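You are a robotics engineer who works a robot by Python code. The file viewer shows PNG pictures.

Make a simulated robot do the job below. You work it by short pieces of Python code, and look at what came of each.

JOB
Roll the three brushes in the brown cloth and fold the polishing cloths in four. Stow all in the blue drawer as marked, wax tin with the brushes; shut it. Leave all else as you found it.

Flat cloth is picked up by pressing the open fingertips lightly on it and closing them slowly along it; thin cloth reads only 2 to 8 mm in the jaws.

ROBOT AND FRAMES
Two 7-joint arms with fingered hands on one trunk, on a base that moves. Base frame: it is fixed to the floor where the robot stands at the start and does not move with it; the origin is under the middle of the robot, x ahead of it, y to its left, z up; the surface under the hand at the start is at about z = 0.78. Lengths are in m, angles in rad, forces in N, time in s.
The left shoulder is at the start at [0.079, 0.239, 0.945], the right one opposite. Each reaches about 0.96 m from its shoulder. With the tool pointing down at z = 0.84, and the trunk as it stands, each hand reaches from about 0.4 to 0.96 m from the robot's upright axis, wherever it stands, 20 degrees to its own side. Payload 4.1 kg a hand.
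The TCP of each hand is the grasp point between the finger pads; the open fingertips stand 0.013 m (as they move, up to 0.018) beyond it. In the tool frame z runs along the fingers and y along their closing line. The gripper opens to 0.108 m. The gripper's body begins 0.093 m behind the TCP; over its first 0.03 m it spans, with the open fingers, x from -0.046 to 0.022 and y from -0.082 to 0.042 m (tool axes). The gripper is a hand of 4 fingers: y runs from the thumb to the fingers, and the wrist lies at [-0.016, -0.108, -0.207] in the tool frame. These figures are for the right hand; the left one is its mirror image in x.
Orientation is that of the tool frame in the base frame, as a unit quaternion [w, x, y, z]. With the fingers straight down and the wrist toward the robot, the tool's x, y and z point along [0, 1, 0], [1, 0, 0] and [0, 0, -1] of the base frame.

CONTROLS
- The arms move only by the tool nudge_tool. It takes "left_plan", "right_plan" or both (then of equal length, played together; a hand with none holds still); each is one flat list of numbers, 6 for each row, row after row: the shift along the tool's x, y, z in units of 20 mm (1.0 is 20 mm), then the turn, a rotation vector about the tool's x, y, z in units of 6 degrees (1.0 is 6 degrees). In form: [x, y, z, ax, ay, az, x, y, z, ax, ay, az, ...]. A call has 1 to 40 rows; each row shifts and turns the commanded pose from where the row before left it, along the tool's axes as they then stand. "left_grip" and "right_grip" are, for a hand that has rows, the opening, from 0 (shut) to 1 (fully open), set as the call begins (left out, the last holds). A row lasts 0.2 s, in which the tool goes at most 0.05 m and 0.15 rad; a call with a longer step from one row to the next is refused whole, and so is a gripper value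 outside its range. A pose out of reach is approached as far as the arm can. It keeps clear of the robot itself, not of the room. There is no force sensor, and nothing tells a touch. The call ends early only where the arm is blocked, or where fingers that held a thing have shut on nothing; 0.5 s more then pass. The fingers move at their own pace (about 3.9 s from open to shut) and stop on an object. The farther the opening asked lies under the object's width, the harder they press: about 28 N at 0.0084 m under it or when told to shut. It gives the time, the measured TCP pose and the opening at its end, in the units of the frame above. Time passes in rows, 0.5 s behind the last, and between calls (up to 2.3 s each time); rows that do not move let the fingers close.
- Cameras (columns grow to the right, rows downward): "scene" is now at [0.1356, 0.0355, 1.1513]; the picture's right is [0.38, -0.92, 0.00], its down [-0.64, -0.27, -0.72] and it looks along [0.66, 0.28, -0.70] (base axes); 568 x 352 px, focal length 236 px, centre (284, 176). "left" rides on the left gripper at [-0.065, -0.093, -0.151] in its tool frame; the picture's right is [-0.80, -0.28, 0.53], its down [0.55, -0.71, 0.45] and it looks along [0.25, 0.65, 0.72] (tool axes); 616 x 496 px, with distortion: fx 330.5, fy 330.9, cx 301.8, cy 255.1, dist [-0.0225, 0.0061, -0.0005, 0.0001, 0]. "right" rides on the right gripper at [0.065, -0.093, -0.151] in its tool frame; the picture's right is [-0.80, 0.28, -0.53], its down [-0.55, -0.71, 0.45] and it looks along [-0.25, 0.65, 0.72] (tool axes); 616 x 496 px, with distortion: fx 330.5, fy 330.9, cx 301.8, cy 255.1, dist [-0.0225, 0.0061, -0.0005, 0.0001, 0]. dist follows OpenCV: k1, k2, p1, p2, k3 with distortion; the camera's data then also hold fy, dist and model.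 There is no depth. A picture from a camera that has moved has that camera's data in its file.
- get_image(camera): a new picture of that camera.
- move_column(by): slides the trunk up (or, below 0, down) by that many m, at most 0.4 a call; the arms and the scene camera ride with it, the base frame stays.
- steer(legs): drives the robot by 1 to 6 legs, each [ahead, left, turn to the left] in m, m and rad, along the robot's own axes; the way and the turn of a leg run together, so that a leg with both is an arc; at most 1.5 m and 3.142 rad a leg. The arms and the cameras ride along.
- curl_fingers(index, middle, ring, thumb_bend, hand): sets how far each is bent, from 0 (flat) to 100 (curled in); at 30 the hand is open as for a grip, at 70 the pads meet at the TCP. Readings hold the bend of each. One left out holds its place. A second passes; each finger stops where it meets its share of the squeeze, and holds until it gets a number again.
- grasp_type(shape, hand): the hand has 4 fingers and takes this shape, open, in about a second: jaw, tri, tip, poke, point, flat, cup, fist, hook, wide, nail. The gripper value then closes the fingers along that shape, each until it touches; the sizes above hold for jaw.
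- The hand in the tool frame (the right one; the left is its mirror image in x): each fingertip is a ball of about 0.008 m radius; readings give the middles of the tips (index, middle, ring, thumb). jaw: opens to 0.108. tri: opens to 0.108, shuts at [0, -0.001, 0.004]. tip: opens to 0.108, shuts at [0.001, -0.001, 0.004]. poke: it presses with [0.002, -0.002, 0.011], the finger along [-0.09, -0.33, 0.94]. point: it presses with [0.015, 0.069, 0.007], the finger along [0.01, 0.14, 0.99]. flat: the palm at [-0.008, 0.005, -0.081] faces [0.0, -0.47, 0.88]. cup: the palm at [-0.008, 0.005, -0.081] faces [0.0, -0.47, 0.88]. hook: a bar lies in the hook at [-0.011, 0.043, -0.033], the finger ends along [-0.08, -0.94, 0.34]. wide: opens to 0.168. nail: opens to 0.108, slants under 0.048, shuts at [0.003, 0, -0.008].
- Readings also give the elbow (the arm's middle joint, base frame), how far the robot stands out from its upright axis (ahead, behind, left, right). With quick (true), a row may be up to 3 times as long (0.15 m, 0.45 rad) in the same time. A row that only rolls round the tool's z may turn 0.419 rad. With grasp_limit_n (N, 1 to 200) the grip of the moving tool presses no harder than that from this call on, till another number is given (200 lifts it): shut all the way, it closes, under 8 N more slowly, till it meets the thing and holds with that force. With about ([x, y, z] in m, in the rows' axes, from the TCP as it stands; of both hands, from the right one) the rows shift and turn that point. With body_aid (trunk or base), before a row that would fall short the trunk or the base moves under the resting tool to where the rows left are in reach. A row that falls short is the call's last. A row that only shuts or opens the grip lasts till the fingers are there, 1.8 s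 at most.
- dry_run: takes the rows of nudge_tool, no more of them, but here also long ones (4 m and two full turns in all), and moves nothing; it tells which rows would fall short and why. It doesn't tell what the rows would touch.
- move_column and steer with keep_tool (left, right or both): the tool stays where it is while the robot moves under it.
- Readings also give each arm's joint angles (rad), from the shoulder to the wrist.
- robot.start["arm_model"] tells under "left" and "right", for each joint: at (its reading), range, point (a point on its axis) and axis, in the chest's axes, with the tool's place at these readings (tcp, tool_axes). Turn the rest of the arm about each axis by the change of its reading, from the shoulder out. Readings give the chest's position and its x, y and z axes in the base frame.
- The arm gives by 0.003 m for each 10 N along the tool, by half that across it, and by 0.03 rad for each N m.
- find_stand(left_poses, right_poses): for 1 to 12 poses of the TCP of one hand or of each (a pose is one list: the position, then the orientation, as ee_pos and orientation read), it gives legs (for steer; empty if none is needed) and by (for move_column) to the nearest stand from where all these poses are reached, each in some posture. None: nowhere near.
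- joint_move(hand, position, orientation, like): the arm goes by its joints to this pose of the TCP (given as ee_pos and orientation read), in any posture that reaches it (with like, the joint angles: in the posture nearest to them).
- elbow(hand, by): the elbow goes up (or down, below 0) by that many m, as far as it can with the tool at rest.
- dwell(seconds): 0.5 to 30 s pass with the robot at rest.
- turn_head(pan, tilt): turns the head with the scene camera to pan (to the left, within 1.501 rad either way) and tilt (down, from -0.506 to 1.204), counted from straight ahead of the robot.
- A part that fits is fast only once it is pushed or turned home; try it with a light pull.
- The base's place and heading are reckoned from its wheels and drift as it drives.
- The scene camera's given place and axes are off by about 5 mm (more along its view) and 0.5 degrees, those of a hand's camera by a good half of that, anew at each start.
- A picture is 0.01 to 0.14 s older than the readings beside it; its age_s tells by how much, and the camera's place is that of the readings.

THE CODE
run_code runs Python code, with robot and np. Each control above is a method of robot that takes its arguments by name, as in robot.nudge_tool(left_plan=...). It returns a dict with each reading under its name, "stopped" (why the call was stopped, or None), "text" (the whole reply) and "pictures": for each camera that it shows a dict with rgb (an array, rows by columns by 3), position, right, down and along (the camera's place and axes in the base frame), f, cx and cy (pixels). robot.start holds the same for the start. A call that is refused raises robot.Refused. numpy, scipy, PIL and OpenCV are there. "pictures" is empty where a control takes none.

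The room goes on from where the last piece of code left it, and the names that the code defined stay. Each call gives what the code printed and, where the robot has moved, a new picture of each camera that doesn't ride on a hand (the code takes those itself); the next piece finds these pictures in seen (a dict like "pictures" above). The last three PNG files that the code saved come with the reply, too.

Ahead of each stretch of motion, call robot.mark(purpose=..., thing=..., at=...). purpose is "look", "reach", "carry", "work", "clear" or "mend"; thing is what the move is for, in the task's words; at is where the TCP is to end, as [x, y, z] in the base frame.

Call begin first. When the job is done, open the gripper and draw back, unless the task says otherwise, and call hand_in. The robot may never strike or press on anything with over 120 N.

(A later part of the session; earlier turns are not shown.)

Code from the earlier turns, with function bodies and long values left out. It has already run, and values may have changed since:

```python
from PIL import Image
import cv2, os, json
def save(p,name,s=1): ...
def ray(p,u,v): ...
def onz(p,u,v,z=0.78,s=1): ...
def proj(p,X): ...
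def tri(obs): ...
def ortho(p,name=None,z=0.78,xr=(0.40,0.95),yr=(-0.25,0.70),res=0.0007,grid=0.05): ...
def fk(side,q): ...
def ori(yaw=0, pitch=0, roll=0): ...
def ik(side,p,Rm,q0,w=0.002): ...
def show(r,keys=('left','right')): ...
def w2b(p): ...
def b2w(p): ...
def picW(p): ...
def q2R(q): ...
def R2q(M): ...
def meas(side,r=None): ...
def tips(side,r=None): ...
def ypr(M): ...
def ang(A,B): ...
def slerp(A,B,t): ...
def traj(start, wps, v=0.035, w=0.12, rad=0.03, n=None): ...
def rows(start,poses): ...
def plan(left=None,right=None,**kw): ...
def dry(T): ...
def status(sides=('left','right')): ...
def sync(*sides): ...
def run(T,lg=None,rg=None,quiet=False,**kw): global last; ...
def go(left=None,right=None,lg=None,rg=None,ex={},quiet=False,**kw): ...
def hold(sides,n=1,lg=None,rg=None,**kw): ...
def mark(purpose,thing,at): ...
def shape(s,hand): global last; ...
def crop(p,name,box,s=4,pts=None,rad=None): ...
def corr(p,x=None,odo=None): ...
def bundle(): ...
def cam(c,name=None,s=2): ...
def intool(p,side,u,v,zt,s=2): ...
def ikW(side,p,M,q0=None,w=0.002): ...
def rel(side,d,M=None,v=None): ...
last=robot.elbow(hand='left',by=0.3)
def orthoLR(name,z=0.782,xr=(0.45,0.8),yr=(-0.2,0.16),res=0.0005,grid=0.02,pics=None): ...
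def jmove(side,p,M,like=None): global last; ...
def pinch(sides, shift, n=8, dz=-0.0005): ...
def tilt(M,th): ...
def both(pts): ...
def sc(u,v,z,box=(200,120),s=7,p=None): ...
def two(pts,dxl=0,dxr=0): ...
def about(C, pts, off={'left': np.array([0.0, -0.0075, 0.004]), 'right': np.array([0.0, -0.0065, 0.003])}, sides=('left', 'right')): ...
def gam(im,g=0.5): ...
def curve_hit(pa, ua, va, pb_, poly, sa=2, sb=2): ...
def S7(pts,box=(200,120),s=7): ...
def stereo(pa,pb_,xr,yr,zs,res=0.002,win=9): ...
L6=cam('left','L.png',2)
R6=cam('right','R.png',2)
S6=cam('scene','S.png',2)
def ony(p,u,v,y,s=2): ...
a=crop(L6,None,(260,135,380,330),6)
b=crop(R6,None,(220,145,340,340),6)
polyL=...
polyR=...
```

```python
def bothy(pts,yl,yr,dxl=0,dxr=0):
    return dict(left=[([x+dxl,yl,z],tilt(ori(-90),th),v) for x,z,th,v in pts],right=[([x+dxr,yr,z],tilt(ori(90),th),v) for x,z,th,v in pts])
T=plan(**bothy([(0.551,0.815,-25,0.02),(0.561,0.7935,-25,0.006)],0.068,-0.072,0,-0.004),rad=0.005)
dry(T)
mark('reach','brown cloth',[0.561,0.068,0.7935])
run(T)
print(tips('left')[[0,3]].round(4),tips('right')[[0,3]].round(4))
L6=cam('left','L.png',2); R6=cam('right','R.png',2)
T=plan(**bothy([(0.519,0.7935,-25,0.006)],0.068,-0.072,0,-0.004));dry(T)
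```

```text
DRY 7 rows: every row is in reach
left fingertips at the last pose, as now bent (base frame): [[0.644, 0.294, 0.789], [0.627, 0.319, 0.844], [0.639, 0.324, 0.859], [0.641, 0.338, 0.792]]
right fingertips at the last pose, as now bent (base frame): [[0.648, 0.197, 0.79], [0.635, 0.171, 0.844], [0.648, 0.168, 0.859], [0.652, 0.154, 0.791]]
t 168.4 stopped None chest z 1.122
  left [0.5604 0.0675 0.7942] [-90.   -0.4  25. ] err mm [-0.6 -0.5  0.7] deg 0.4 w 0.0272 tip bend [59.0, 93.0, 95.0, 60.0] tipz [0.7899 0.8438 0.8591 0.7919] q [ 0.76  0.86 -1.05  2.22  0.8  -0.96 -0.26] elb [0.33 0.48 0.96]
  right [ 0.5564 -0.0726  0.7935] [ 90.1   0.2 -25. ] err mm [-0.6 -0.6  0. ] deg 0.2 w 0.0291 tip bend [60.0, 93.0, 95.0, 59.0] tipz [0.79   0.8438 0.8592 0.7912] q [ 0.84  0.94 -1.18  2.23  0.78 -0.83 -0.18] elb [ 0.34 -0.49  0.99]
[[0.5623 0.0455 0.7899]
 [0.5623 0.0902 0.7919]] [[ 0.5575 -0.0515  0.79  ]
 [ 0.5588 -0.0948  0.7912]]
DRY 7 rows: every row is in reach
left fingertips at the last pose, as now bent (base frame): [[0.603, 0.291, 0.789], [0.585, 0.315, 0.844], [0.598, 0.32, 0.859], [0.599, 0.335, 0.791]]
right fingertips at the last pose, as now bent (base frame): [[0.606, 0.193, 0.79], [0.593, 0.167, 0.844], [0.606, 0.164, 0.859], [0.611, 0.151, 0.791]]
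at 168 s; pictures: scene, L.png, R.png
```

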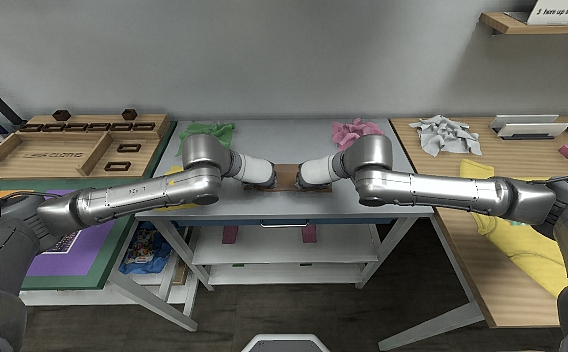

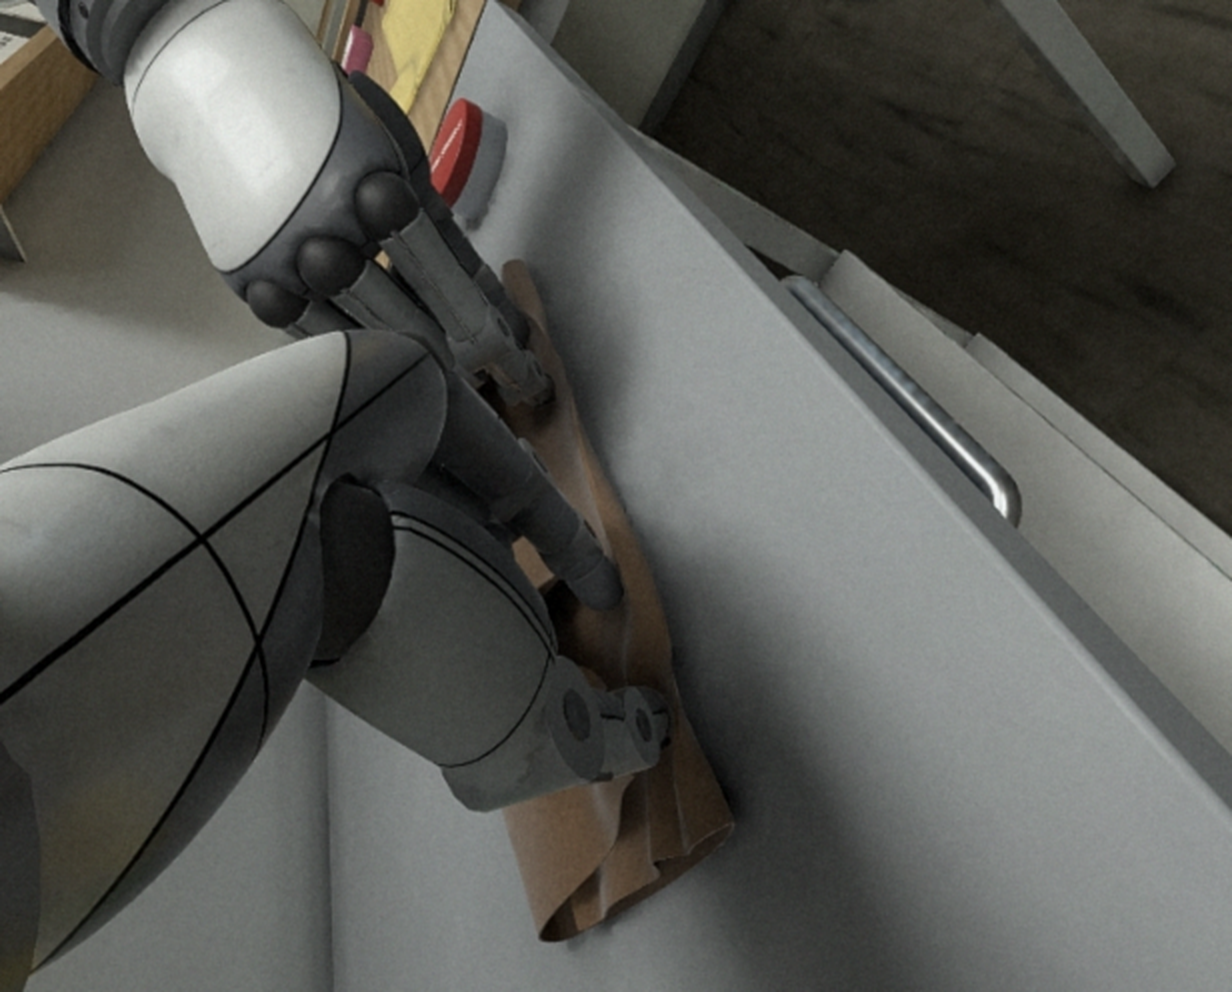

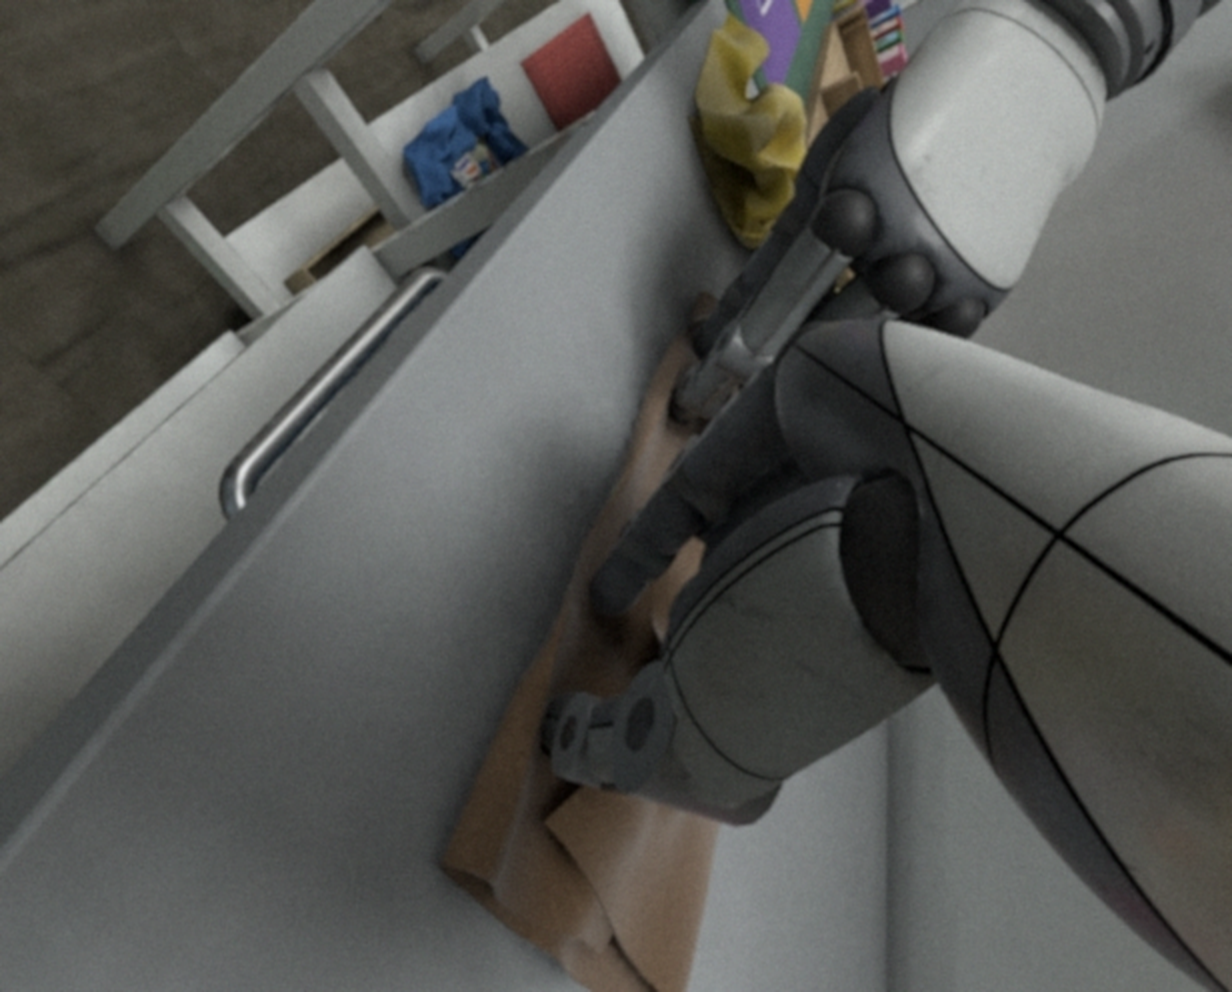

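```python
L5,R5=L6,R6
mark('work','brown cloth',[0.519,0.068,0.7935])
run(plan(**bothy([(0.54,0.7933,-25,0.006)],0.068,-0.072,0,-0.004)))
L6=cam('left','L.png',2); R6=cam('right','R.png',2)
a=np.hstack([ortho(p,None,z=0.785,xr=(0.49,0.68),yr=yr,res=0.0004,grid=0.02) for p,yr in [(L5,(0.0,0.15)),(L6,(0.0,0.15)),(R5,(-0.16,-0.01)),(R6,(-0.16,-0.01))]])
Image.fromarray(a).save('O.png')
```

```text
t 169.6 stopped None chest z 1.122
  left [0.539  0.0682 0.7942] [-90.   -0.3  25.1] err mm [-1.   0.2  0.9] deg 0.4 w 0.0266 tip bend [59.0, 93.0, 95.0, 60.0] tipz [0.7893 0.8438 0.8591 0.7919] q [ 0.73  0.86 -1.05  2.28  0.76 -0.98 -0.22] elb [0.32 0.49 0.95]
  right [ 0.5355 -0.0726  0.7936] [ 90.    0.3 -25.1] err mm [-0.5 -0.6  0.3] deg 0.4 w 0.0275 tip bend [59.0, 93.0, 95.0, 60.0] tipz [0.7902 0.8432 0.8592 0.7913] q [ 0.81  0.95 -1.18  2.29  0.73 -0.86 -0.14] elb [ 0.33 -0.5   0.99]
at 170 s; pictures: scene, L.png, R.png, O.png
```

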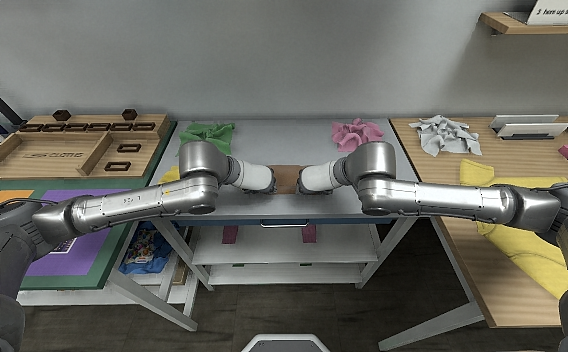

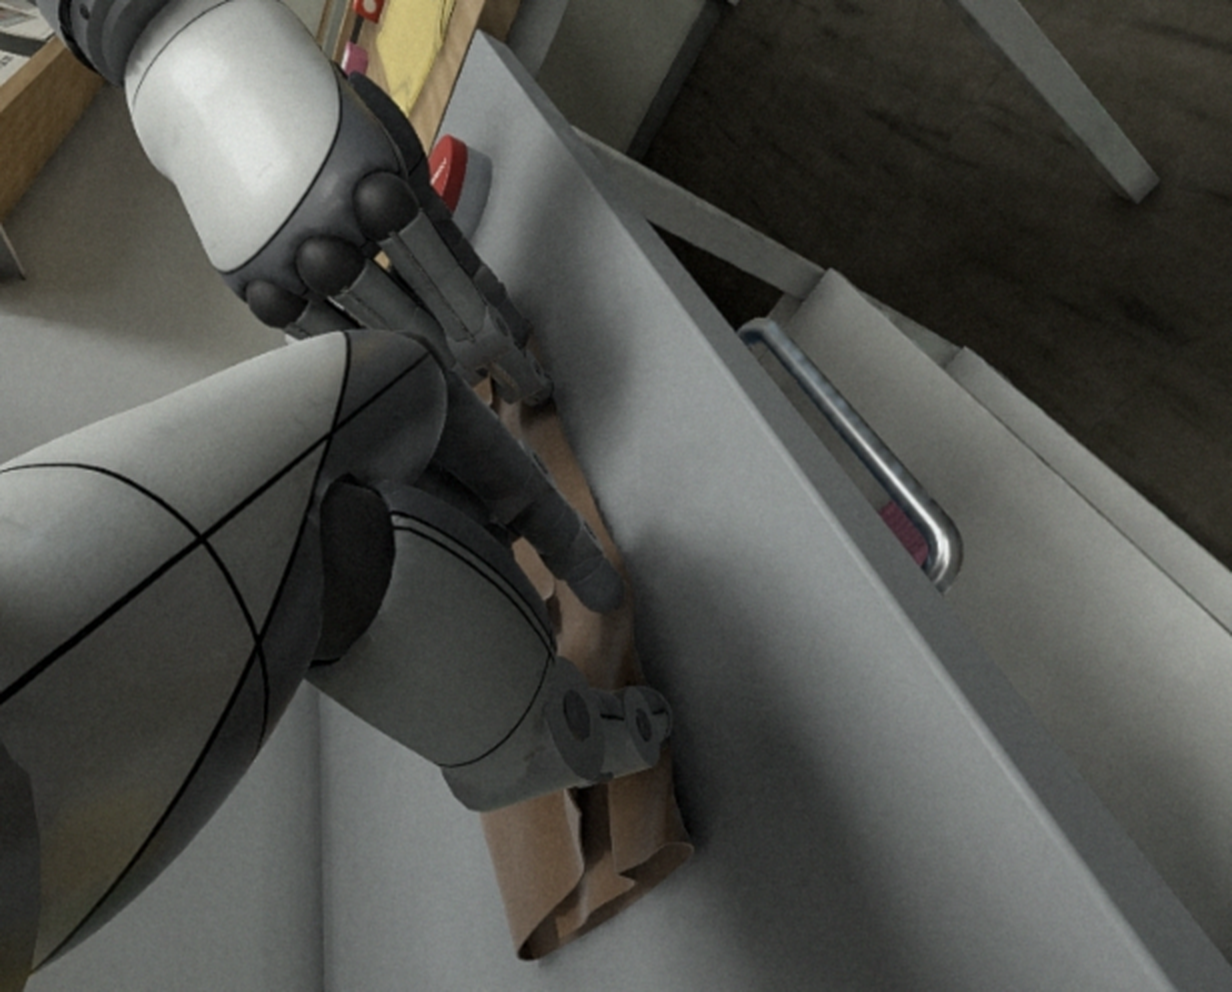

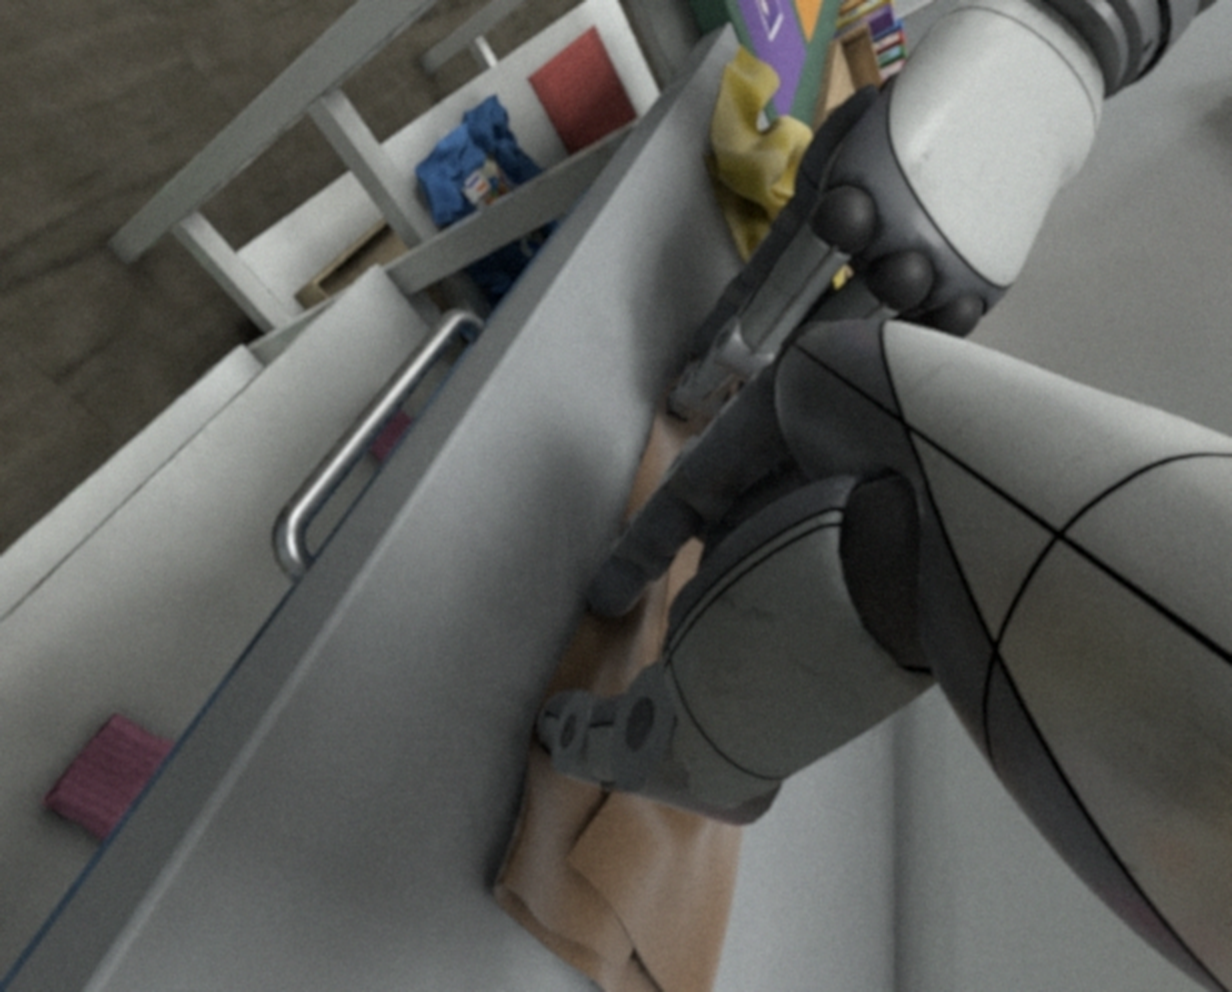

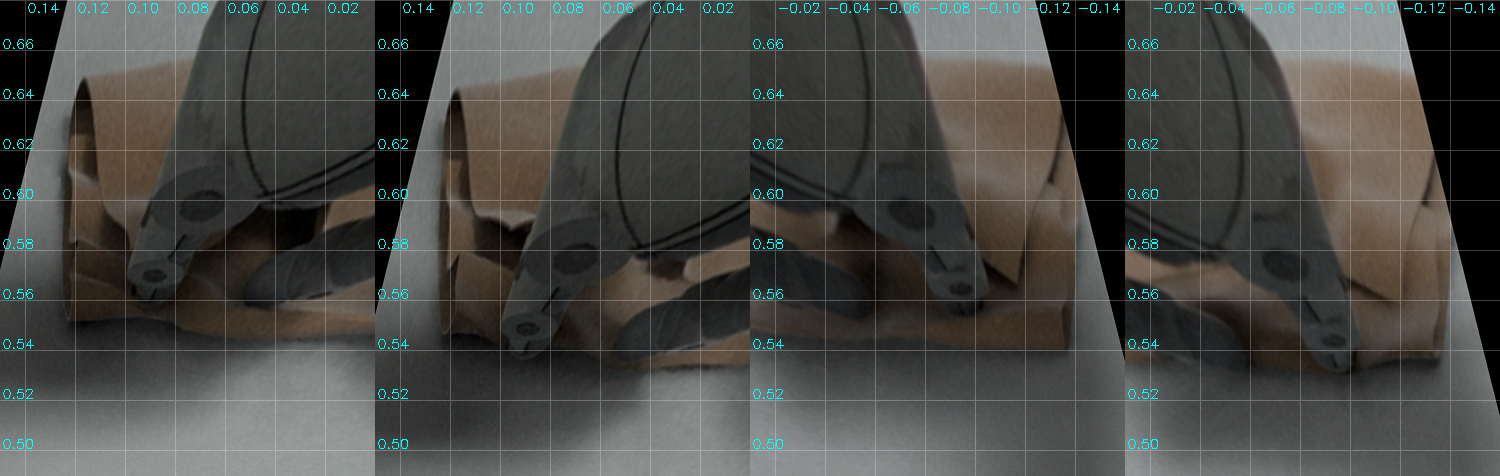

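```python
mark('work','brown cloth',[0.55,0.068,0.815])
run(plan(**bothy([(0.538,0.812,-25,0.01),(0.548,0.818,-25,0.01)],0.068,-0.072,0,-0.004),rad=0.005))
L6=cam('left','L.png',2); R6=cam('right','R.png',2); S6=cam('scene')
orthoLR('O.png',z=0.787,xr=(0.49,0.68),yr=(-0.17,0.15),res=0.0004,grid=0.02)
```

```text
t 171.1 stopped None chest z 1.1224
  left [0.5472 0.0682 0.8182] [-90.   -0.3  25.1] err mm [-0.8  0.2  0.2] deg 0.4 w 0.0266 tip bend [59.0, 93.0, 95.0, 60.0] tipz [0.8133 0.8678 0.8831 0.8159] q [ 0.78  0.88 -1.03  2.29  0.82 -1.   -0.22] elb [0.34 0.49 0.97]
  right [ 0.5437 -0.0725  0.818 ] [ 90.1   0.2 -25. ] err mm [-0.3 -0.5  0. ] deg 0.2 w 0.0275 tip bend [59.0, 93.0, 95.0, 60.0] tipz [0.8145 0.8676 0.8837 0.8157] q [ 0.87  0.98 -1.17  2.3   0.79 -0.86 -0.13] elb [ 0.34 -0.5   1.01]
at 171 s; pictures: scene, L.png, R.png, O.png
```

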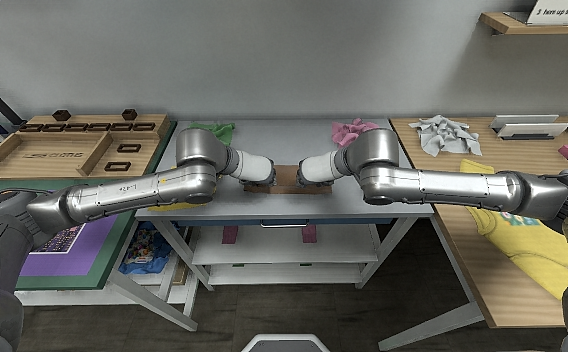

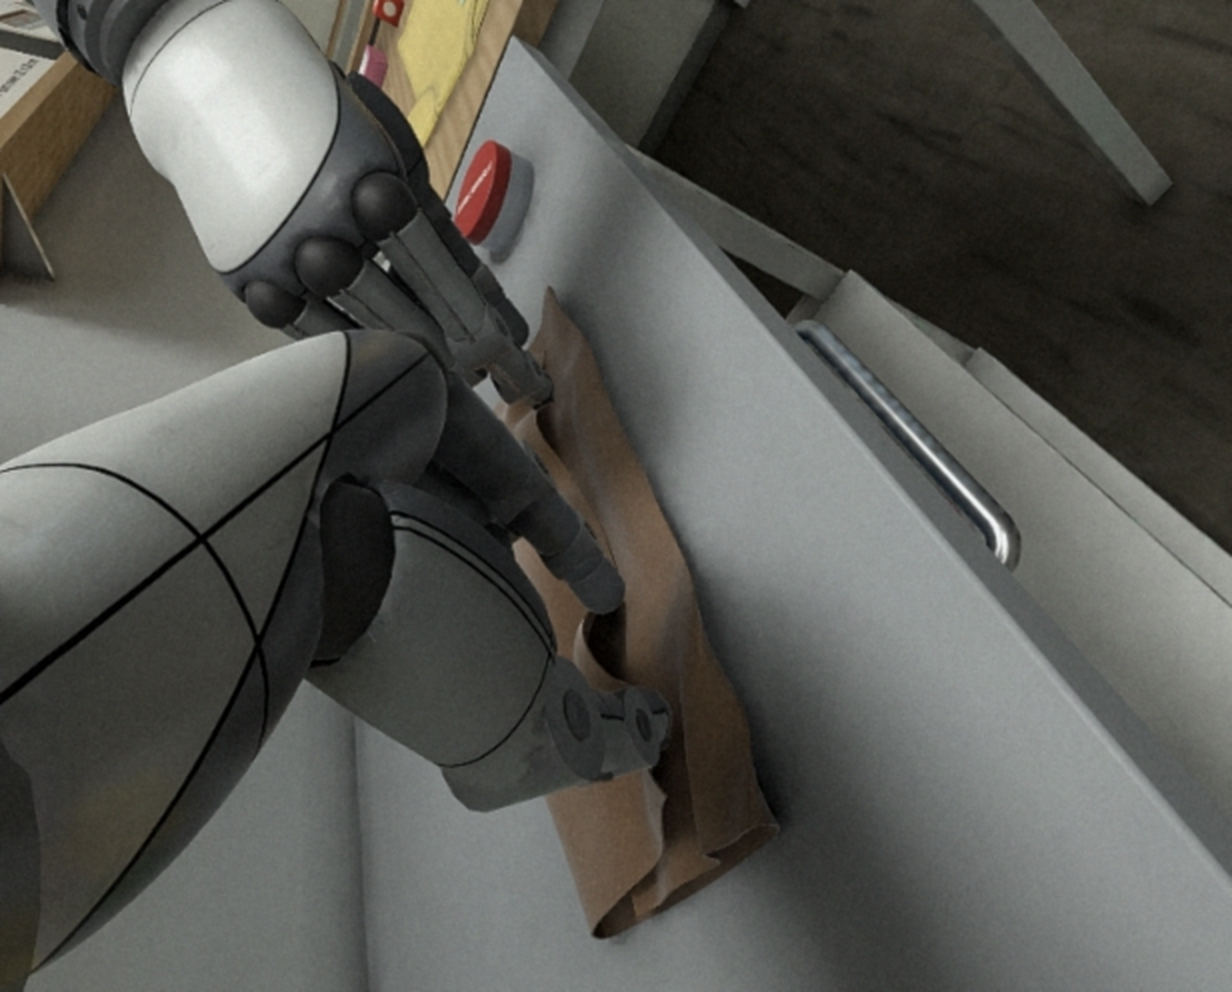

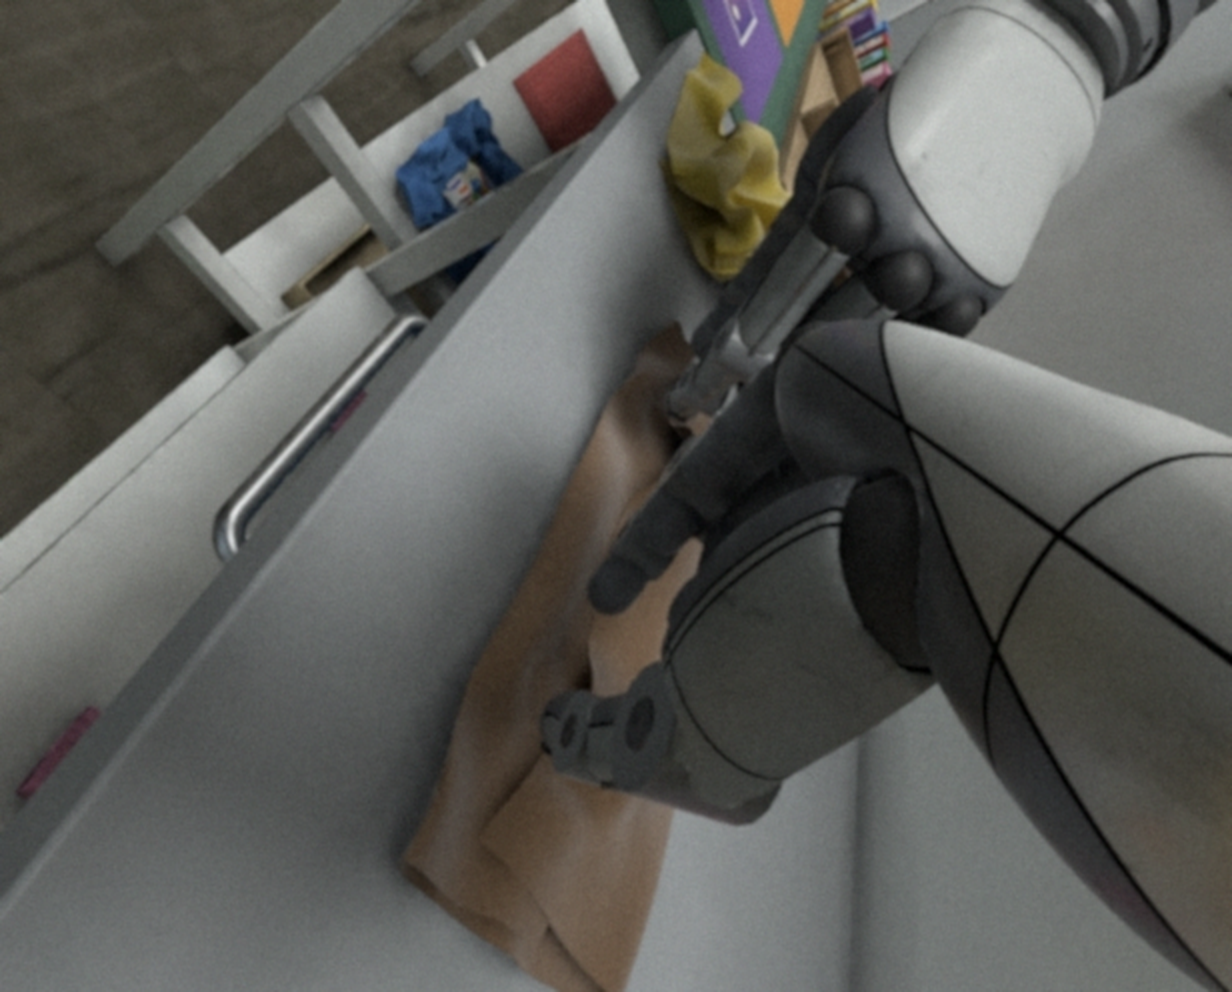

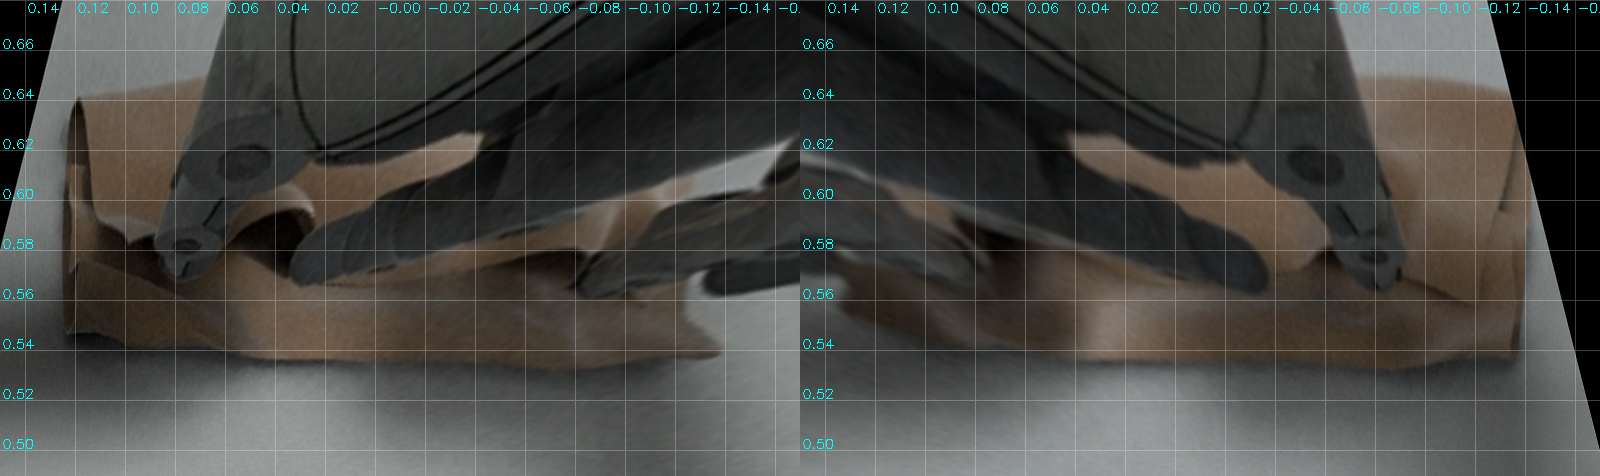

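```python
def avg(c,n=6):
    ps=[cam(c) for _ in range(n)];p=dict(ps[0]);p['rgb']=np.mean([q['rgb'].astype(float) for q in ps],0);return p
def gcrop(p,box,s,g=0.5,gain=1.0):
    u0,v0,u1,v1=box;im=cv2.resize(p['rgb'][v0:v1,u0:u1].astype(np.float32),None,fx=s,fy=s,interpolation=cv2.INTER_CUBIC)
    return (255*np.clip(gain*np.clip(im,0,255)/255,0,1)**g).astype(np.uint8)
La=avg('left');Ra=avg('right')
Image.fromarray(gcrop(La,(265,280,400,480),6,0.55,1.6)).save('L.png')
Image.fromarray(gcrop(Ra,(190,280,345,496),5,0.55,1.4)).save('R.png')
```

```text
at 171 s; pictures: L.png, R.png
```

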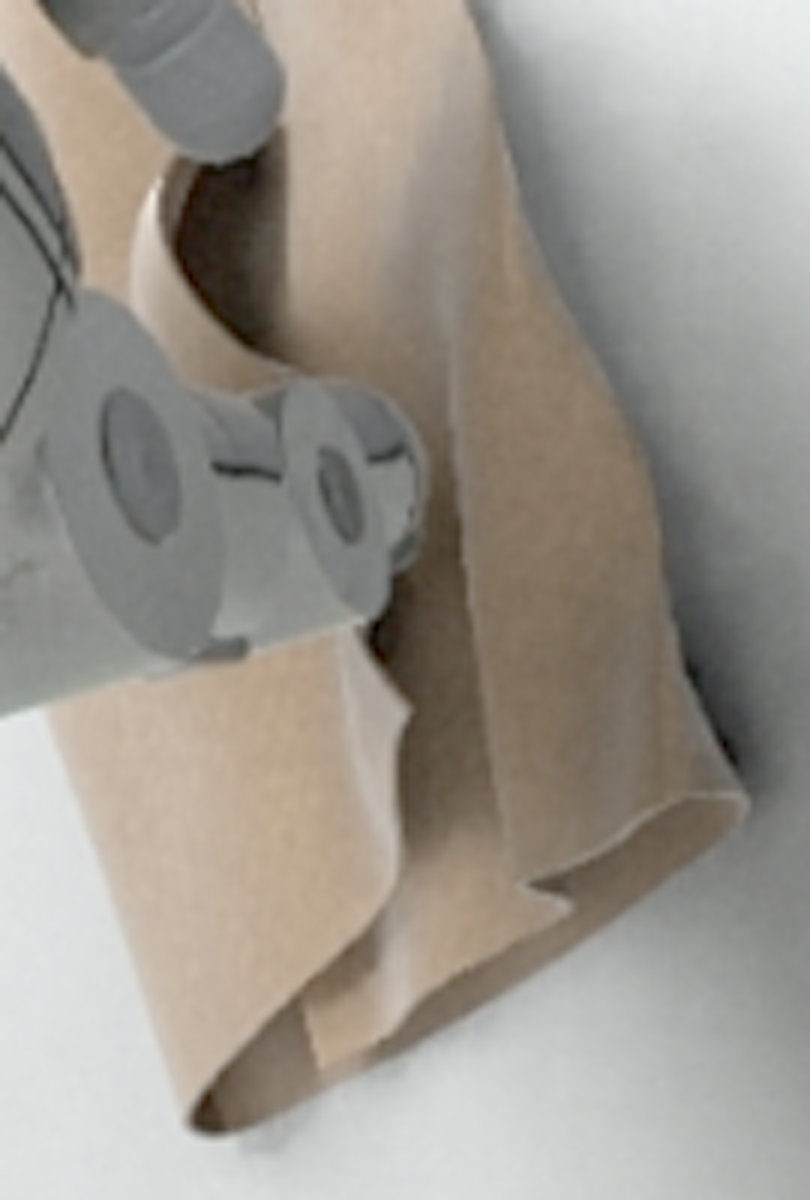

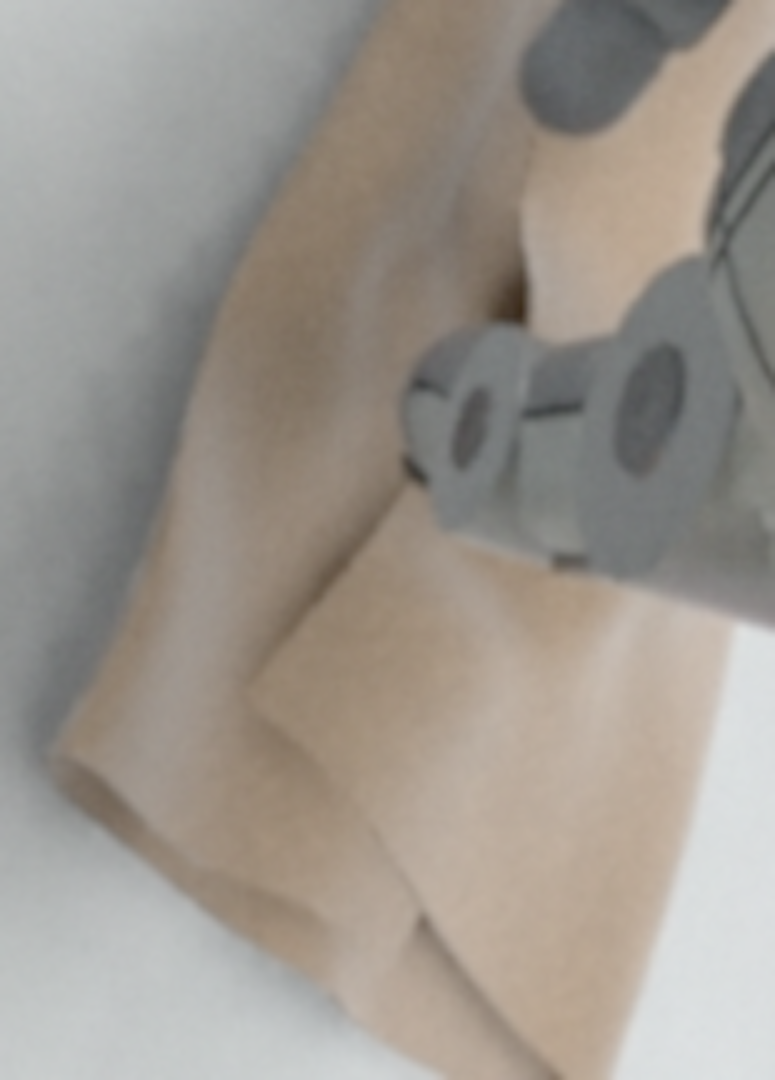

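```python
off={'left':np.array([0.01,0.114,-0.021]),'right':np.array([-0.01,0.114,-0.021])}
def flatpose(side,tip,yaw=15,pitch=25,roll=0):
    sg=1 if side=='right' else -1
    M=ori(sg*yaw,pitch,sg*roll);return np.array(tip,float)-M@off[side],M
FY={'left':0.04,'right':-0.065}
def flats(pts,yaw=15):
    return {s:[flatpose(s,[x,FY[s],z],yaw,pt)+(v,) for x,z,pt,v in pts] for s in ['left','right']}
T=plan(**flats([(0.61,0.90,22,0.035),(0.645,0.805,25,0.02),(0.705,0.805,25,0.02)]),w=0.14);dry(T)
for s in ['left','right']:
    for tip in ([0.645,FY[s],0.805],[0.705,FY[s],0.805],[0.55,FY[s],0.805]):
        p,M=flatpose(s,tip);print(s,p.round(3),ikW(s,p,M,np.array(last[s+'_joints']) if s+'_joints' in last else None))
print([k for k in last.keys()])
print([(j['range']) for j in robot.start['arm_model']['left']['joints']] if 'joints' in robot.start['arm_model']['left'] else robot.start['arm_model']['left'])
```

```text
DRY 18 rows: every row is in reach
left fingertips at the last pose, as now bent (base frame): [[0.712, 0.304, 0.743], [0.668, 0.321, 0.783], [0.665, 0.34, 0.788], [0.673, 0.312, 0.726]]
right fingertips at the last pose, as now bent (base frame): [[0.722, 0.18, 0.743], [0.681, 0.154, 0.782], [0.681, 0.136, 0.789], [0.685, 0.165, 0.726]]
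left [0.551 0.055 0.738] (array([ 0.22020545,  0.42055148, -0.90558328,  2.06599568, -0.37976494,
       -1.09796208,  0.93297259]), np.float64(4.725253920487774e-06), np.float64(0.4472743175063796))
left [0.611 0.055 0.738] (array([ 0.36739533,  0.45378411, -0.91157211,  1.92895771, -0.28598658,
       -1.04276411,  1.00671193]), np.float64(2.3746375353679032e-06), np.float64(0.5843122915984056))
left [0.456 0.055 0.738] (array([-0.00945086,  0.38893378, -0.96274147,  2.23656465, -0.5612969 ,
       -1.13120952,  0.86007703]), np.float64(1.0969133727209285e-05), np.float64(0.27670534986450424))
right [ 0.551 -0.08   0.738] (array([ 0.20088763,  0.49159532, -0.87733241,  2.09904707, -0.34246249,
       -1.06249153,  0.93387214]), np.float64(5.38108631886036e-06), np.float64(0.4142229319440265))
right [ 0.611 -0.08   0.738] (array([ 0.33931122,  0.50962118, -0.87602683,  1.95927119, -0.2518196 ,
       -1.00617868,  0.98472132]), np.float64(2.5384358363714054e-06), np.float64(0.5539988080777571))
right [ 0.456 -0.08   0.738] (array([-0.00992009,  0.48763182, -0.94549406,  2.27387425, -0.52509731,
       -1.1048618 ,  0.90164797]), np.float64(1.2926729030581136e-05), np.float64(0.23939575266324065))
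['stopped', 'text', 'time', 'left_ee_pos', 'left_orientation', 'left_gripper_width', 'left_shape', 'left_bend', 'left_fingertips', 'left_joint angles', 'left_elbow', 'right_ee_pos', 'right_orientation', 'right_gripper_width', 'right_shape', 'right_bend', 'right_fingertips', 'right_joint angles', 'right_elbow', "left joints allow a turn about the tool's z of", "right joints allow a turn about the tool's z of", 'trunk travel left (down, up)', 'robot x, y, heading', 'stands out', 'chest position', 'chest axes', 'head pan, tilt', 'pictures']
{'at': [0.40527, 1.26641, 0.14539, 2.30541, 1.22801, -1.7085, 0.75992], 'range': [[-1.15192, 2.96706], [-0.40143, 2.56563], [-2.56563, 2.56563], [0.03491, 2.51327], [-2.86234, 2.86234], [-2.00713, 2.00713], [-3.00197, 3.00197]], 'point': [[0.0665, 0.1642, 0.0008], [0.0751, 0.2373, 0.0026], [0.1009, 0.3454, -0.0265], [0.1884, 0.5953, -0.0785], [0.2633, 0.5438, -0.0163], [0.4085, 0.4378, 0.1333], [0.4419, 0.4379, 0.0896]], 'axis': [[0.0011, -0.9549, -0.297], [0.9176, -0.1171, 0.3798], [-0.225, -0.9408, 0.2535], [0.4572, -0.3316, -0.8252], [-0.4877, 0.6825, -0.5444], [-0.5469, -0.7249, -0.4188], [-0.6071, -0.0011, 0.7946]], 'slides': [False, False, False, False, False, False, False], 'tcp': [0.5181, 0.4219, -0.073], 'tool_axes': [[-0.0007, 1.0, 0.0008], [1.0, 0.0007, 0.0067], [0.0067, 0.0008, -1.0]]}
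at 171 s; pictures: scene
```

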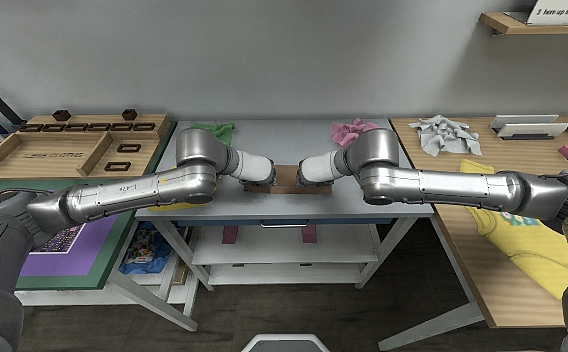

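```python
mark('reach','brown cloth',[0.53,0.055,0.83])
W_=flats([(0.62,0.895,22,0.035)])
T=plan(left=[rel('left',[-0.005,0.005,0.015],None,0.02)]+W_['left'],right=[rel('right',[-0.005,-0.005,0.015],None,0.02)]+W_['right'],w=0.14,rad=0.01)
print(min(min(p[2] for p,M in t) for t in T.values()))
run(T)
shape('flat','left');shape('flat','right')
print(tips('left').round(4),tips('right').round(4))
L6=cam('left','L.png',2); R6=cam('right','R.png',2); S6=cam('scene','S.png',2)
```

```text
0.8312230482017926
STOPPED stopped in row 11 (right hand): the arm was blocked; the commanded pose is now the measured one time: 173.6
left_ee_pos: [0.6077, 0.3056, 0.8337]
left_orientation: [0.116, 0.84, 0.51, 0.148]
left_gripper_width: 0.0266
left_shape: tip
left_bend: [59.0, 93.0, 95.0, 60.0]
left_fingertips: [[-0.0002, 0.0216, 0.0052], [0.008, -0.0042, -0.051], [0.0271, -0.0084, -0.0589], [0.0006, -0.0227, 0.003]]
left_joint angles: [0.387, 0.518, -0.86, 2.372, 0.0, -1.36, 0.611]
left_elbow: [0.296, 0.621, 0.814]
right_ee_pos: [0.6205, 0.1636, 0.8343]
right_orientation: [0.142, 0.437, 0.879, 0.127]
right_gripper_width: 0.0275
right_shape: tip
right_bend: [59.0, 93.0, 95.0, 60.0]
right_fingertips: [[0.0005, 0.0
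t 173.6 stopped stopped in row 11 (right hand): the arm was blocked; the commanded pose is now the measured one chest z 1.1225
  left [0.5271 0.06   0.8337] [-33.7  20.2   8. ] err mm [4.2 4.3 0.9] deg 17.6 w 0.0266 tip bend [59.0, 93.0, 95.0, 60.0] tipz [0.8363 0.8807 0.8891 0.8231] q [ 0.39  0.52 -0.86  2.37  0.   -1.36  0.61] elb [0.24 0.4  0.81]
  right [ 0.5279 -0.0826  0.8343] [33.8 20.3 -8.5] err mm [ 5.  -1.9  1.5] deg 17.7 w 0.0275 tip bend [59.0, 93.0, 95.0, 60.0] tipz [0.8381 0.8802 0.8909 0.824 ] q [ 0.42  0.68 -0.9   2.4   0.04 -1.28  0.72] elb [ 0.24 -0.45  0.85]
Traceback (most recent call last):
  File "code73", line 5, in <module>
    run(T)
    ~~~^^^
  File "code8", line 72, in run
    print('STOPPED',last['stopped'],last['text'][:600]);status(T.keys());raise RuntimeError('stopped')
                                                                         ^^^^^^^^^^^^^^^^^^^^^^^^^^^^^
RuntimeError: stopped
at 174 s; pictures: scene
```

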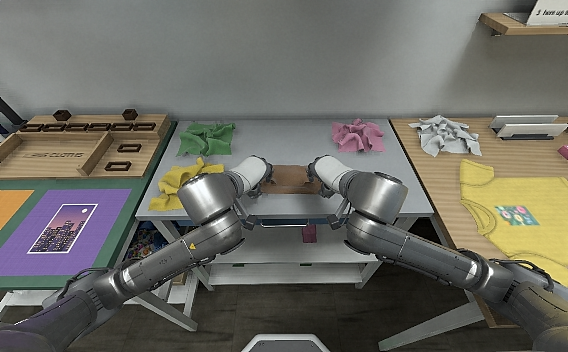

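```python
print(last['text'])
sync('left','right')
for s in ['left','right']:
    print(s,[ (np.round(p,3).tolist(),ypr(M)) for p,M in T[s][-4:]])
L6=cam('left','L.png',2); R6=cam('right','R.png',2); S6=cam('scene','S.png',2)
print(L6['position'],R6['position'])
```

```text
time: 173.6
left_ee_pos: [0.6077, 0.3056, 0.8337]
left_orientation: [0.116, 0.84, 0.51, 0.148]
left_gripper_width: 0.0266
left_shape: tip
left_bend: [59.0, 93.0, 95.0, 60.0]
left_fingertips: [[-0.0002, 0.0216, 0.0052], [0.008, -0.0042, -0.051], [0.0271, -0.0084, -0.0589], [0.0006, -0.0227, 0.003]]
left_joint angles: [0.387, 0.518, -0.86, 2.372, 0.0, -1.36, 0.611]
left_elbow: [0.296, 0.621, 0.814]
right_ee_pos: [0.6205, 0.1636, 0.8343]
right_orientation: [0.142, 0.437, 0.879, 0.127]
right_gripper_width: 0.0275
right_shape: tip
right_bend: [59.0, 93.0, 95.0, 60.0]
right_fingertips: [[0.0005, 0.0211, 0.0037], [-0.0104, -0.0052, -0.0499], [-0.0272, -0.0076, -0.0598], [-0.0013, -0.0222, 0.003]]
right_joint angles: [0.417, 0.684, -0.897, 2.403, 0.035, -1.279, 0.717]
right_elbow: [0.369, -0.223, 0.85]
left joints allow a turn about the tool's z of: [5.411, -1.222]
right joints allow a turn about the tool's z of: [1.396, -5.236]
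trunk travel left (down, up): [-0.63, 0.31]
robot x, y, heading: [0.0874, 0.2017, 0.084]
stands out: [0.56, 0.29, 0.48, 0.53]
chest position: [0.0917, 0.2069, 1.1225]
chest axes: [[0.9966, 0.0822, -0.0025], [-0.0822, 0.9966, -0.001], [0.0024, 0.0012, 1.0]]
head pan, tilt: [0.0, 0.848]
stopped in row 11 (right hand): the arm was blocked; the commanded pose is now the measured one
left [([0.529, 0.061, 0.833], array([-38.8,  19.2,  10.5])), ([0.527, 0.059, 0.833], array([-31. ,  20.6,   7.2])), ([0.525, 0.057, 0.833], array([-23. ,  21.5,   3.7])), ([0.523, 0.056, 0.833], array([-15.,  22.,   0.]))]
right [([0.528, -0.08, 0.833], array([ 38.9,  19.2, -10.5])), ([0.526, -0.08, 0.833], array([31. , 20.6, -7.2])), ([0.524, -0.08, 0.833], array([23.1, 21.5, -3.7])), ([0.523, -0.081, 0.833], array([15., 22., -0.]))]
[0.36918832 0.06394252 0.9312018 ] [ 0.37152605 -0.0850516   0.9273955 ]
at 174 s; pictures: L.png, R.png, S.png
```

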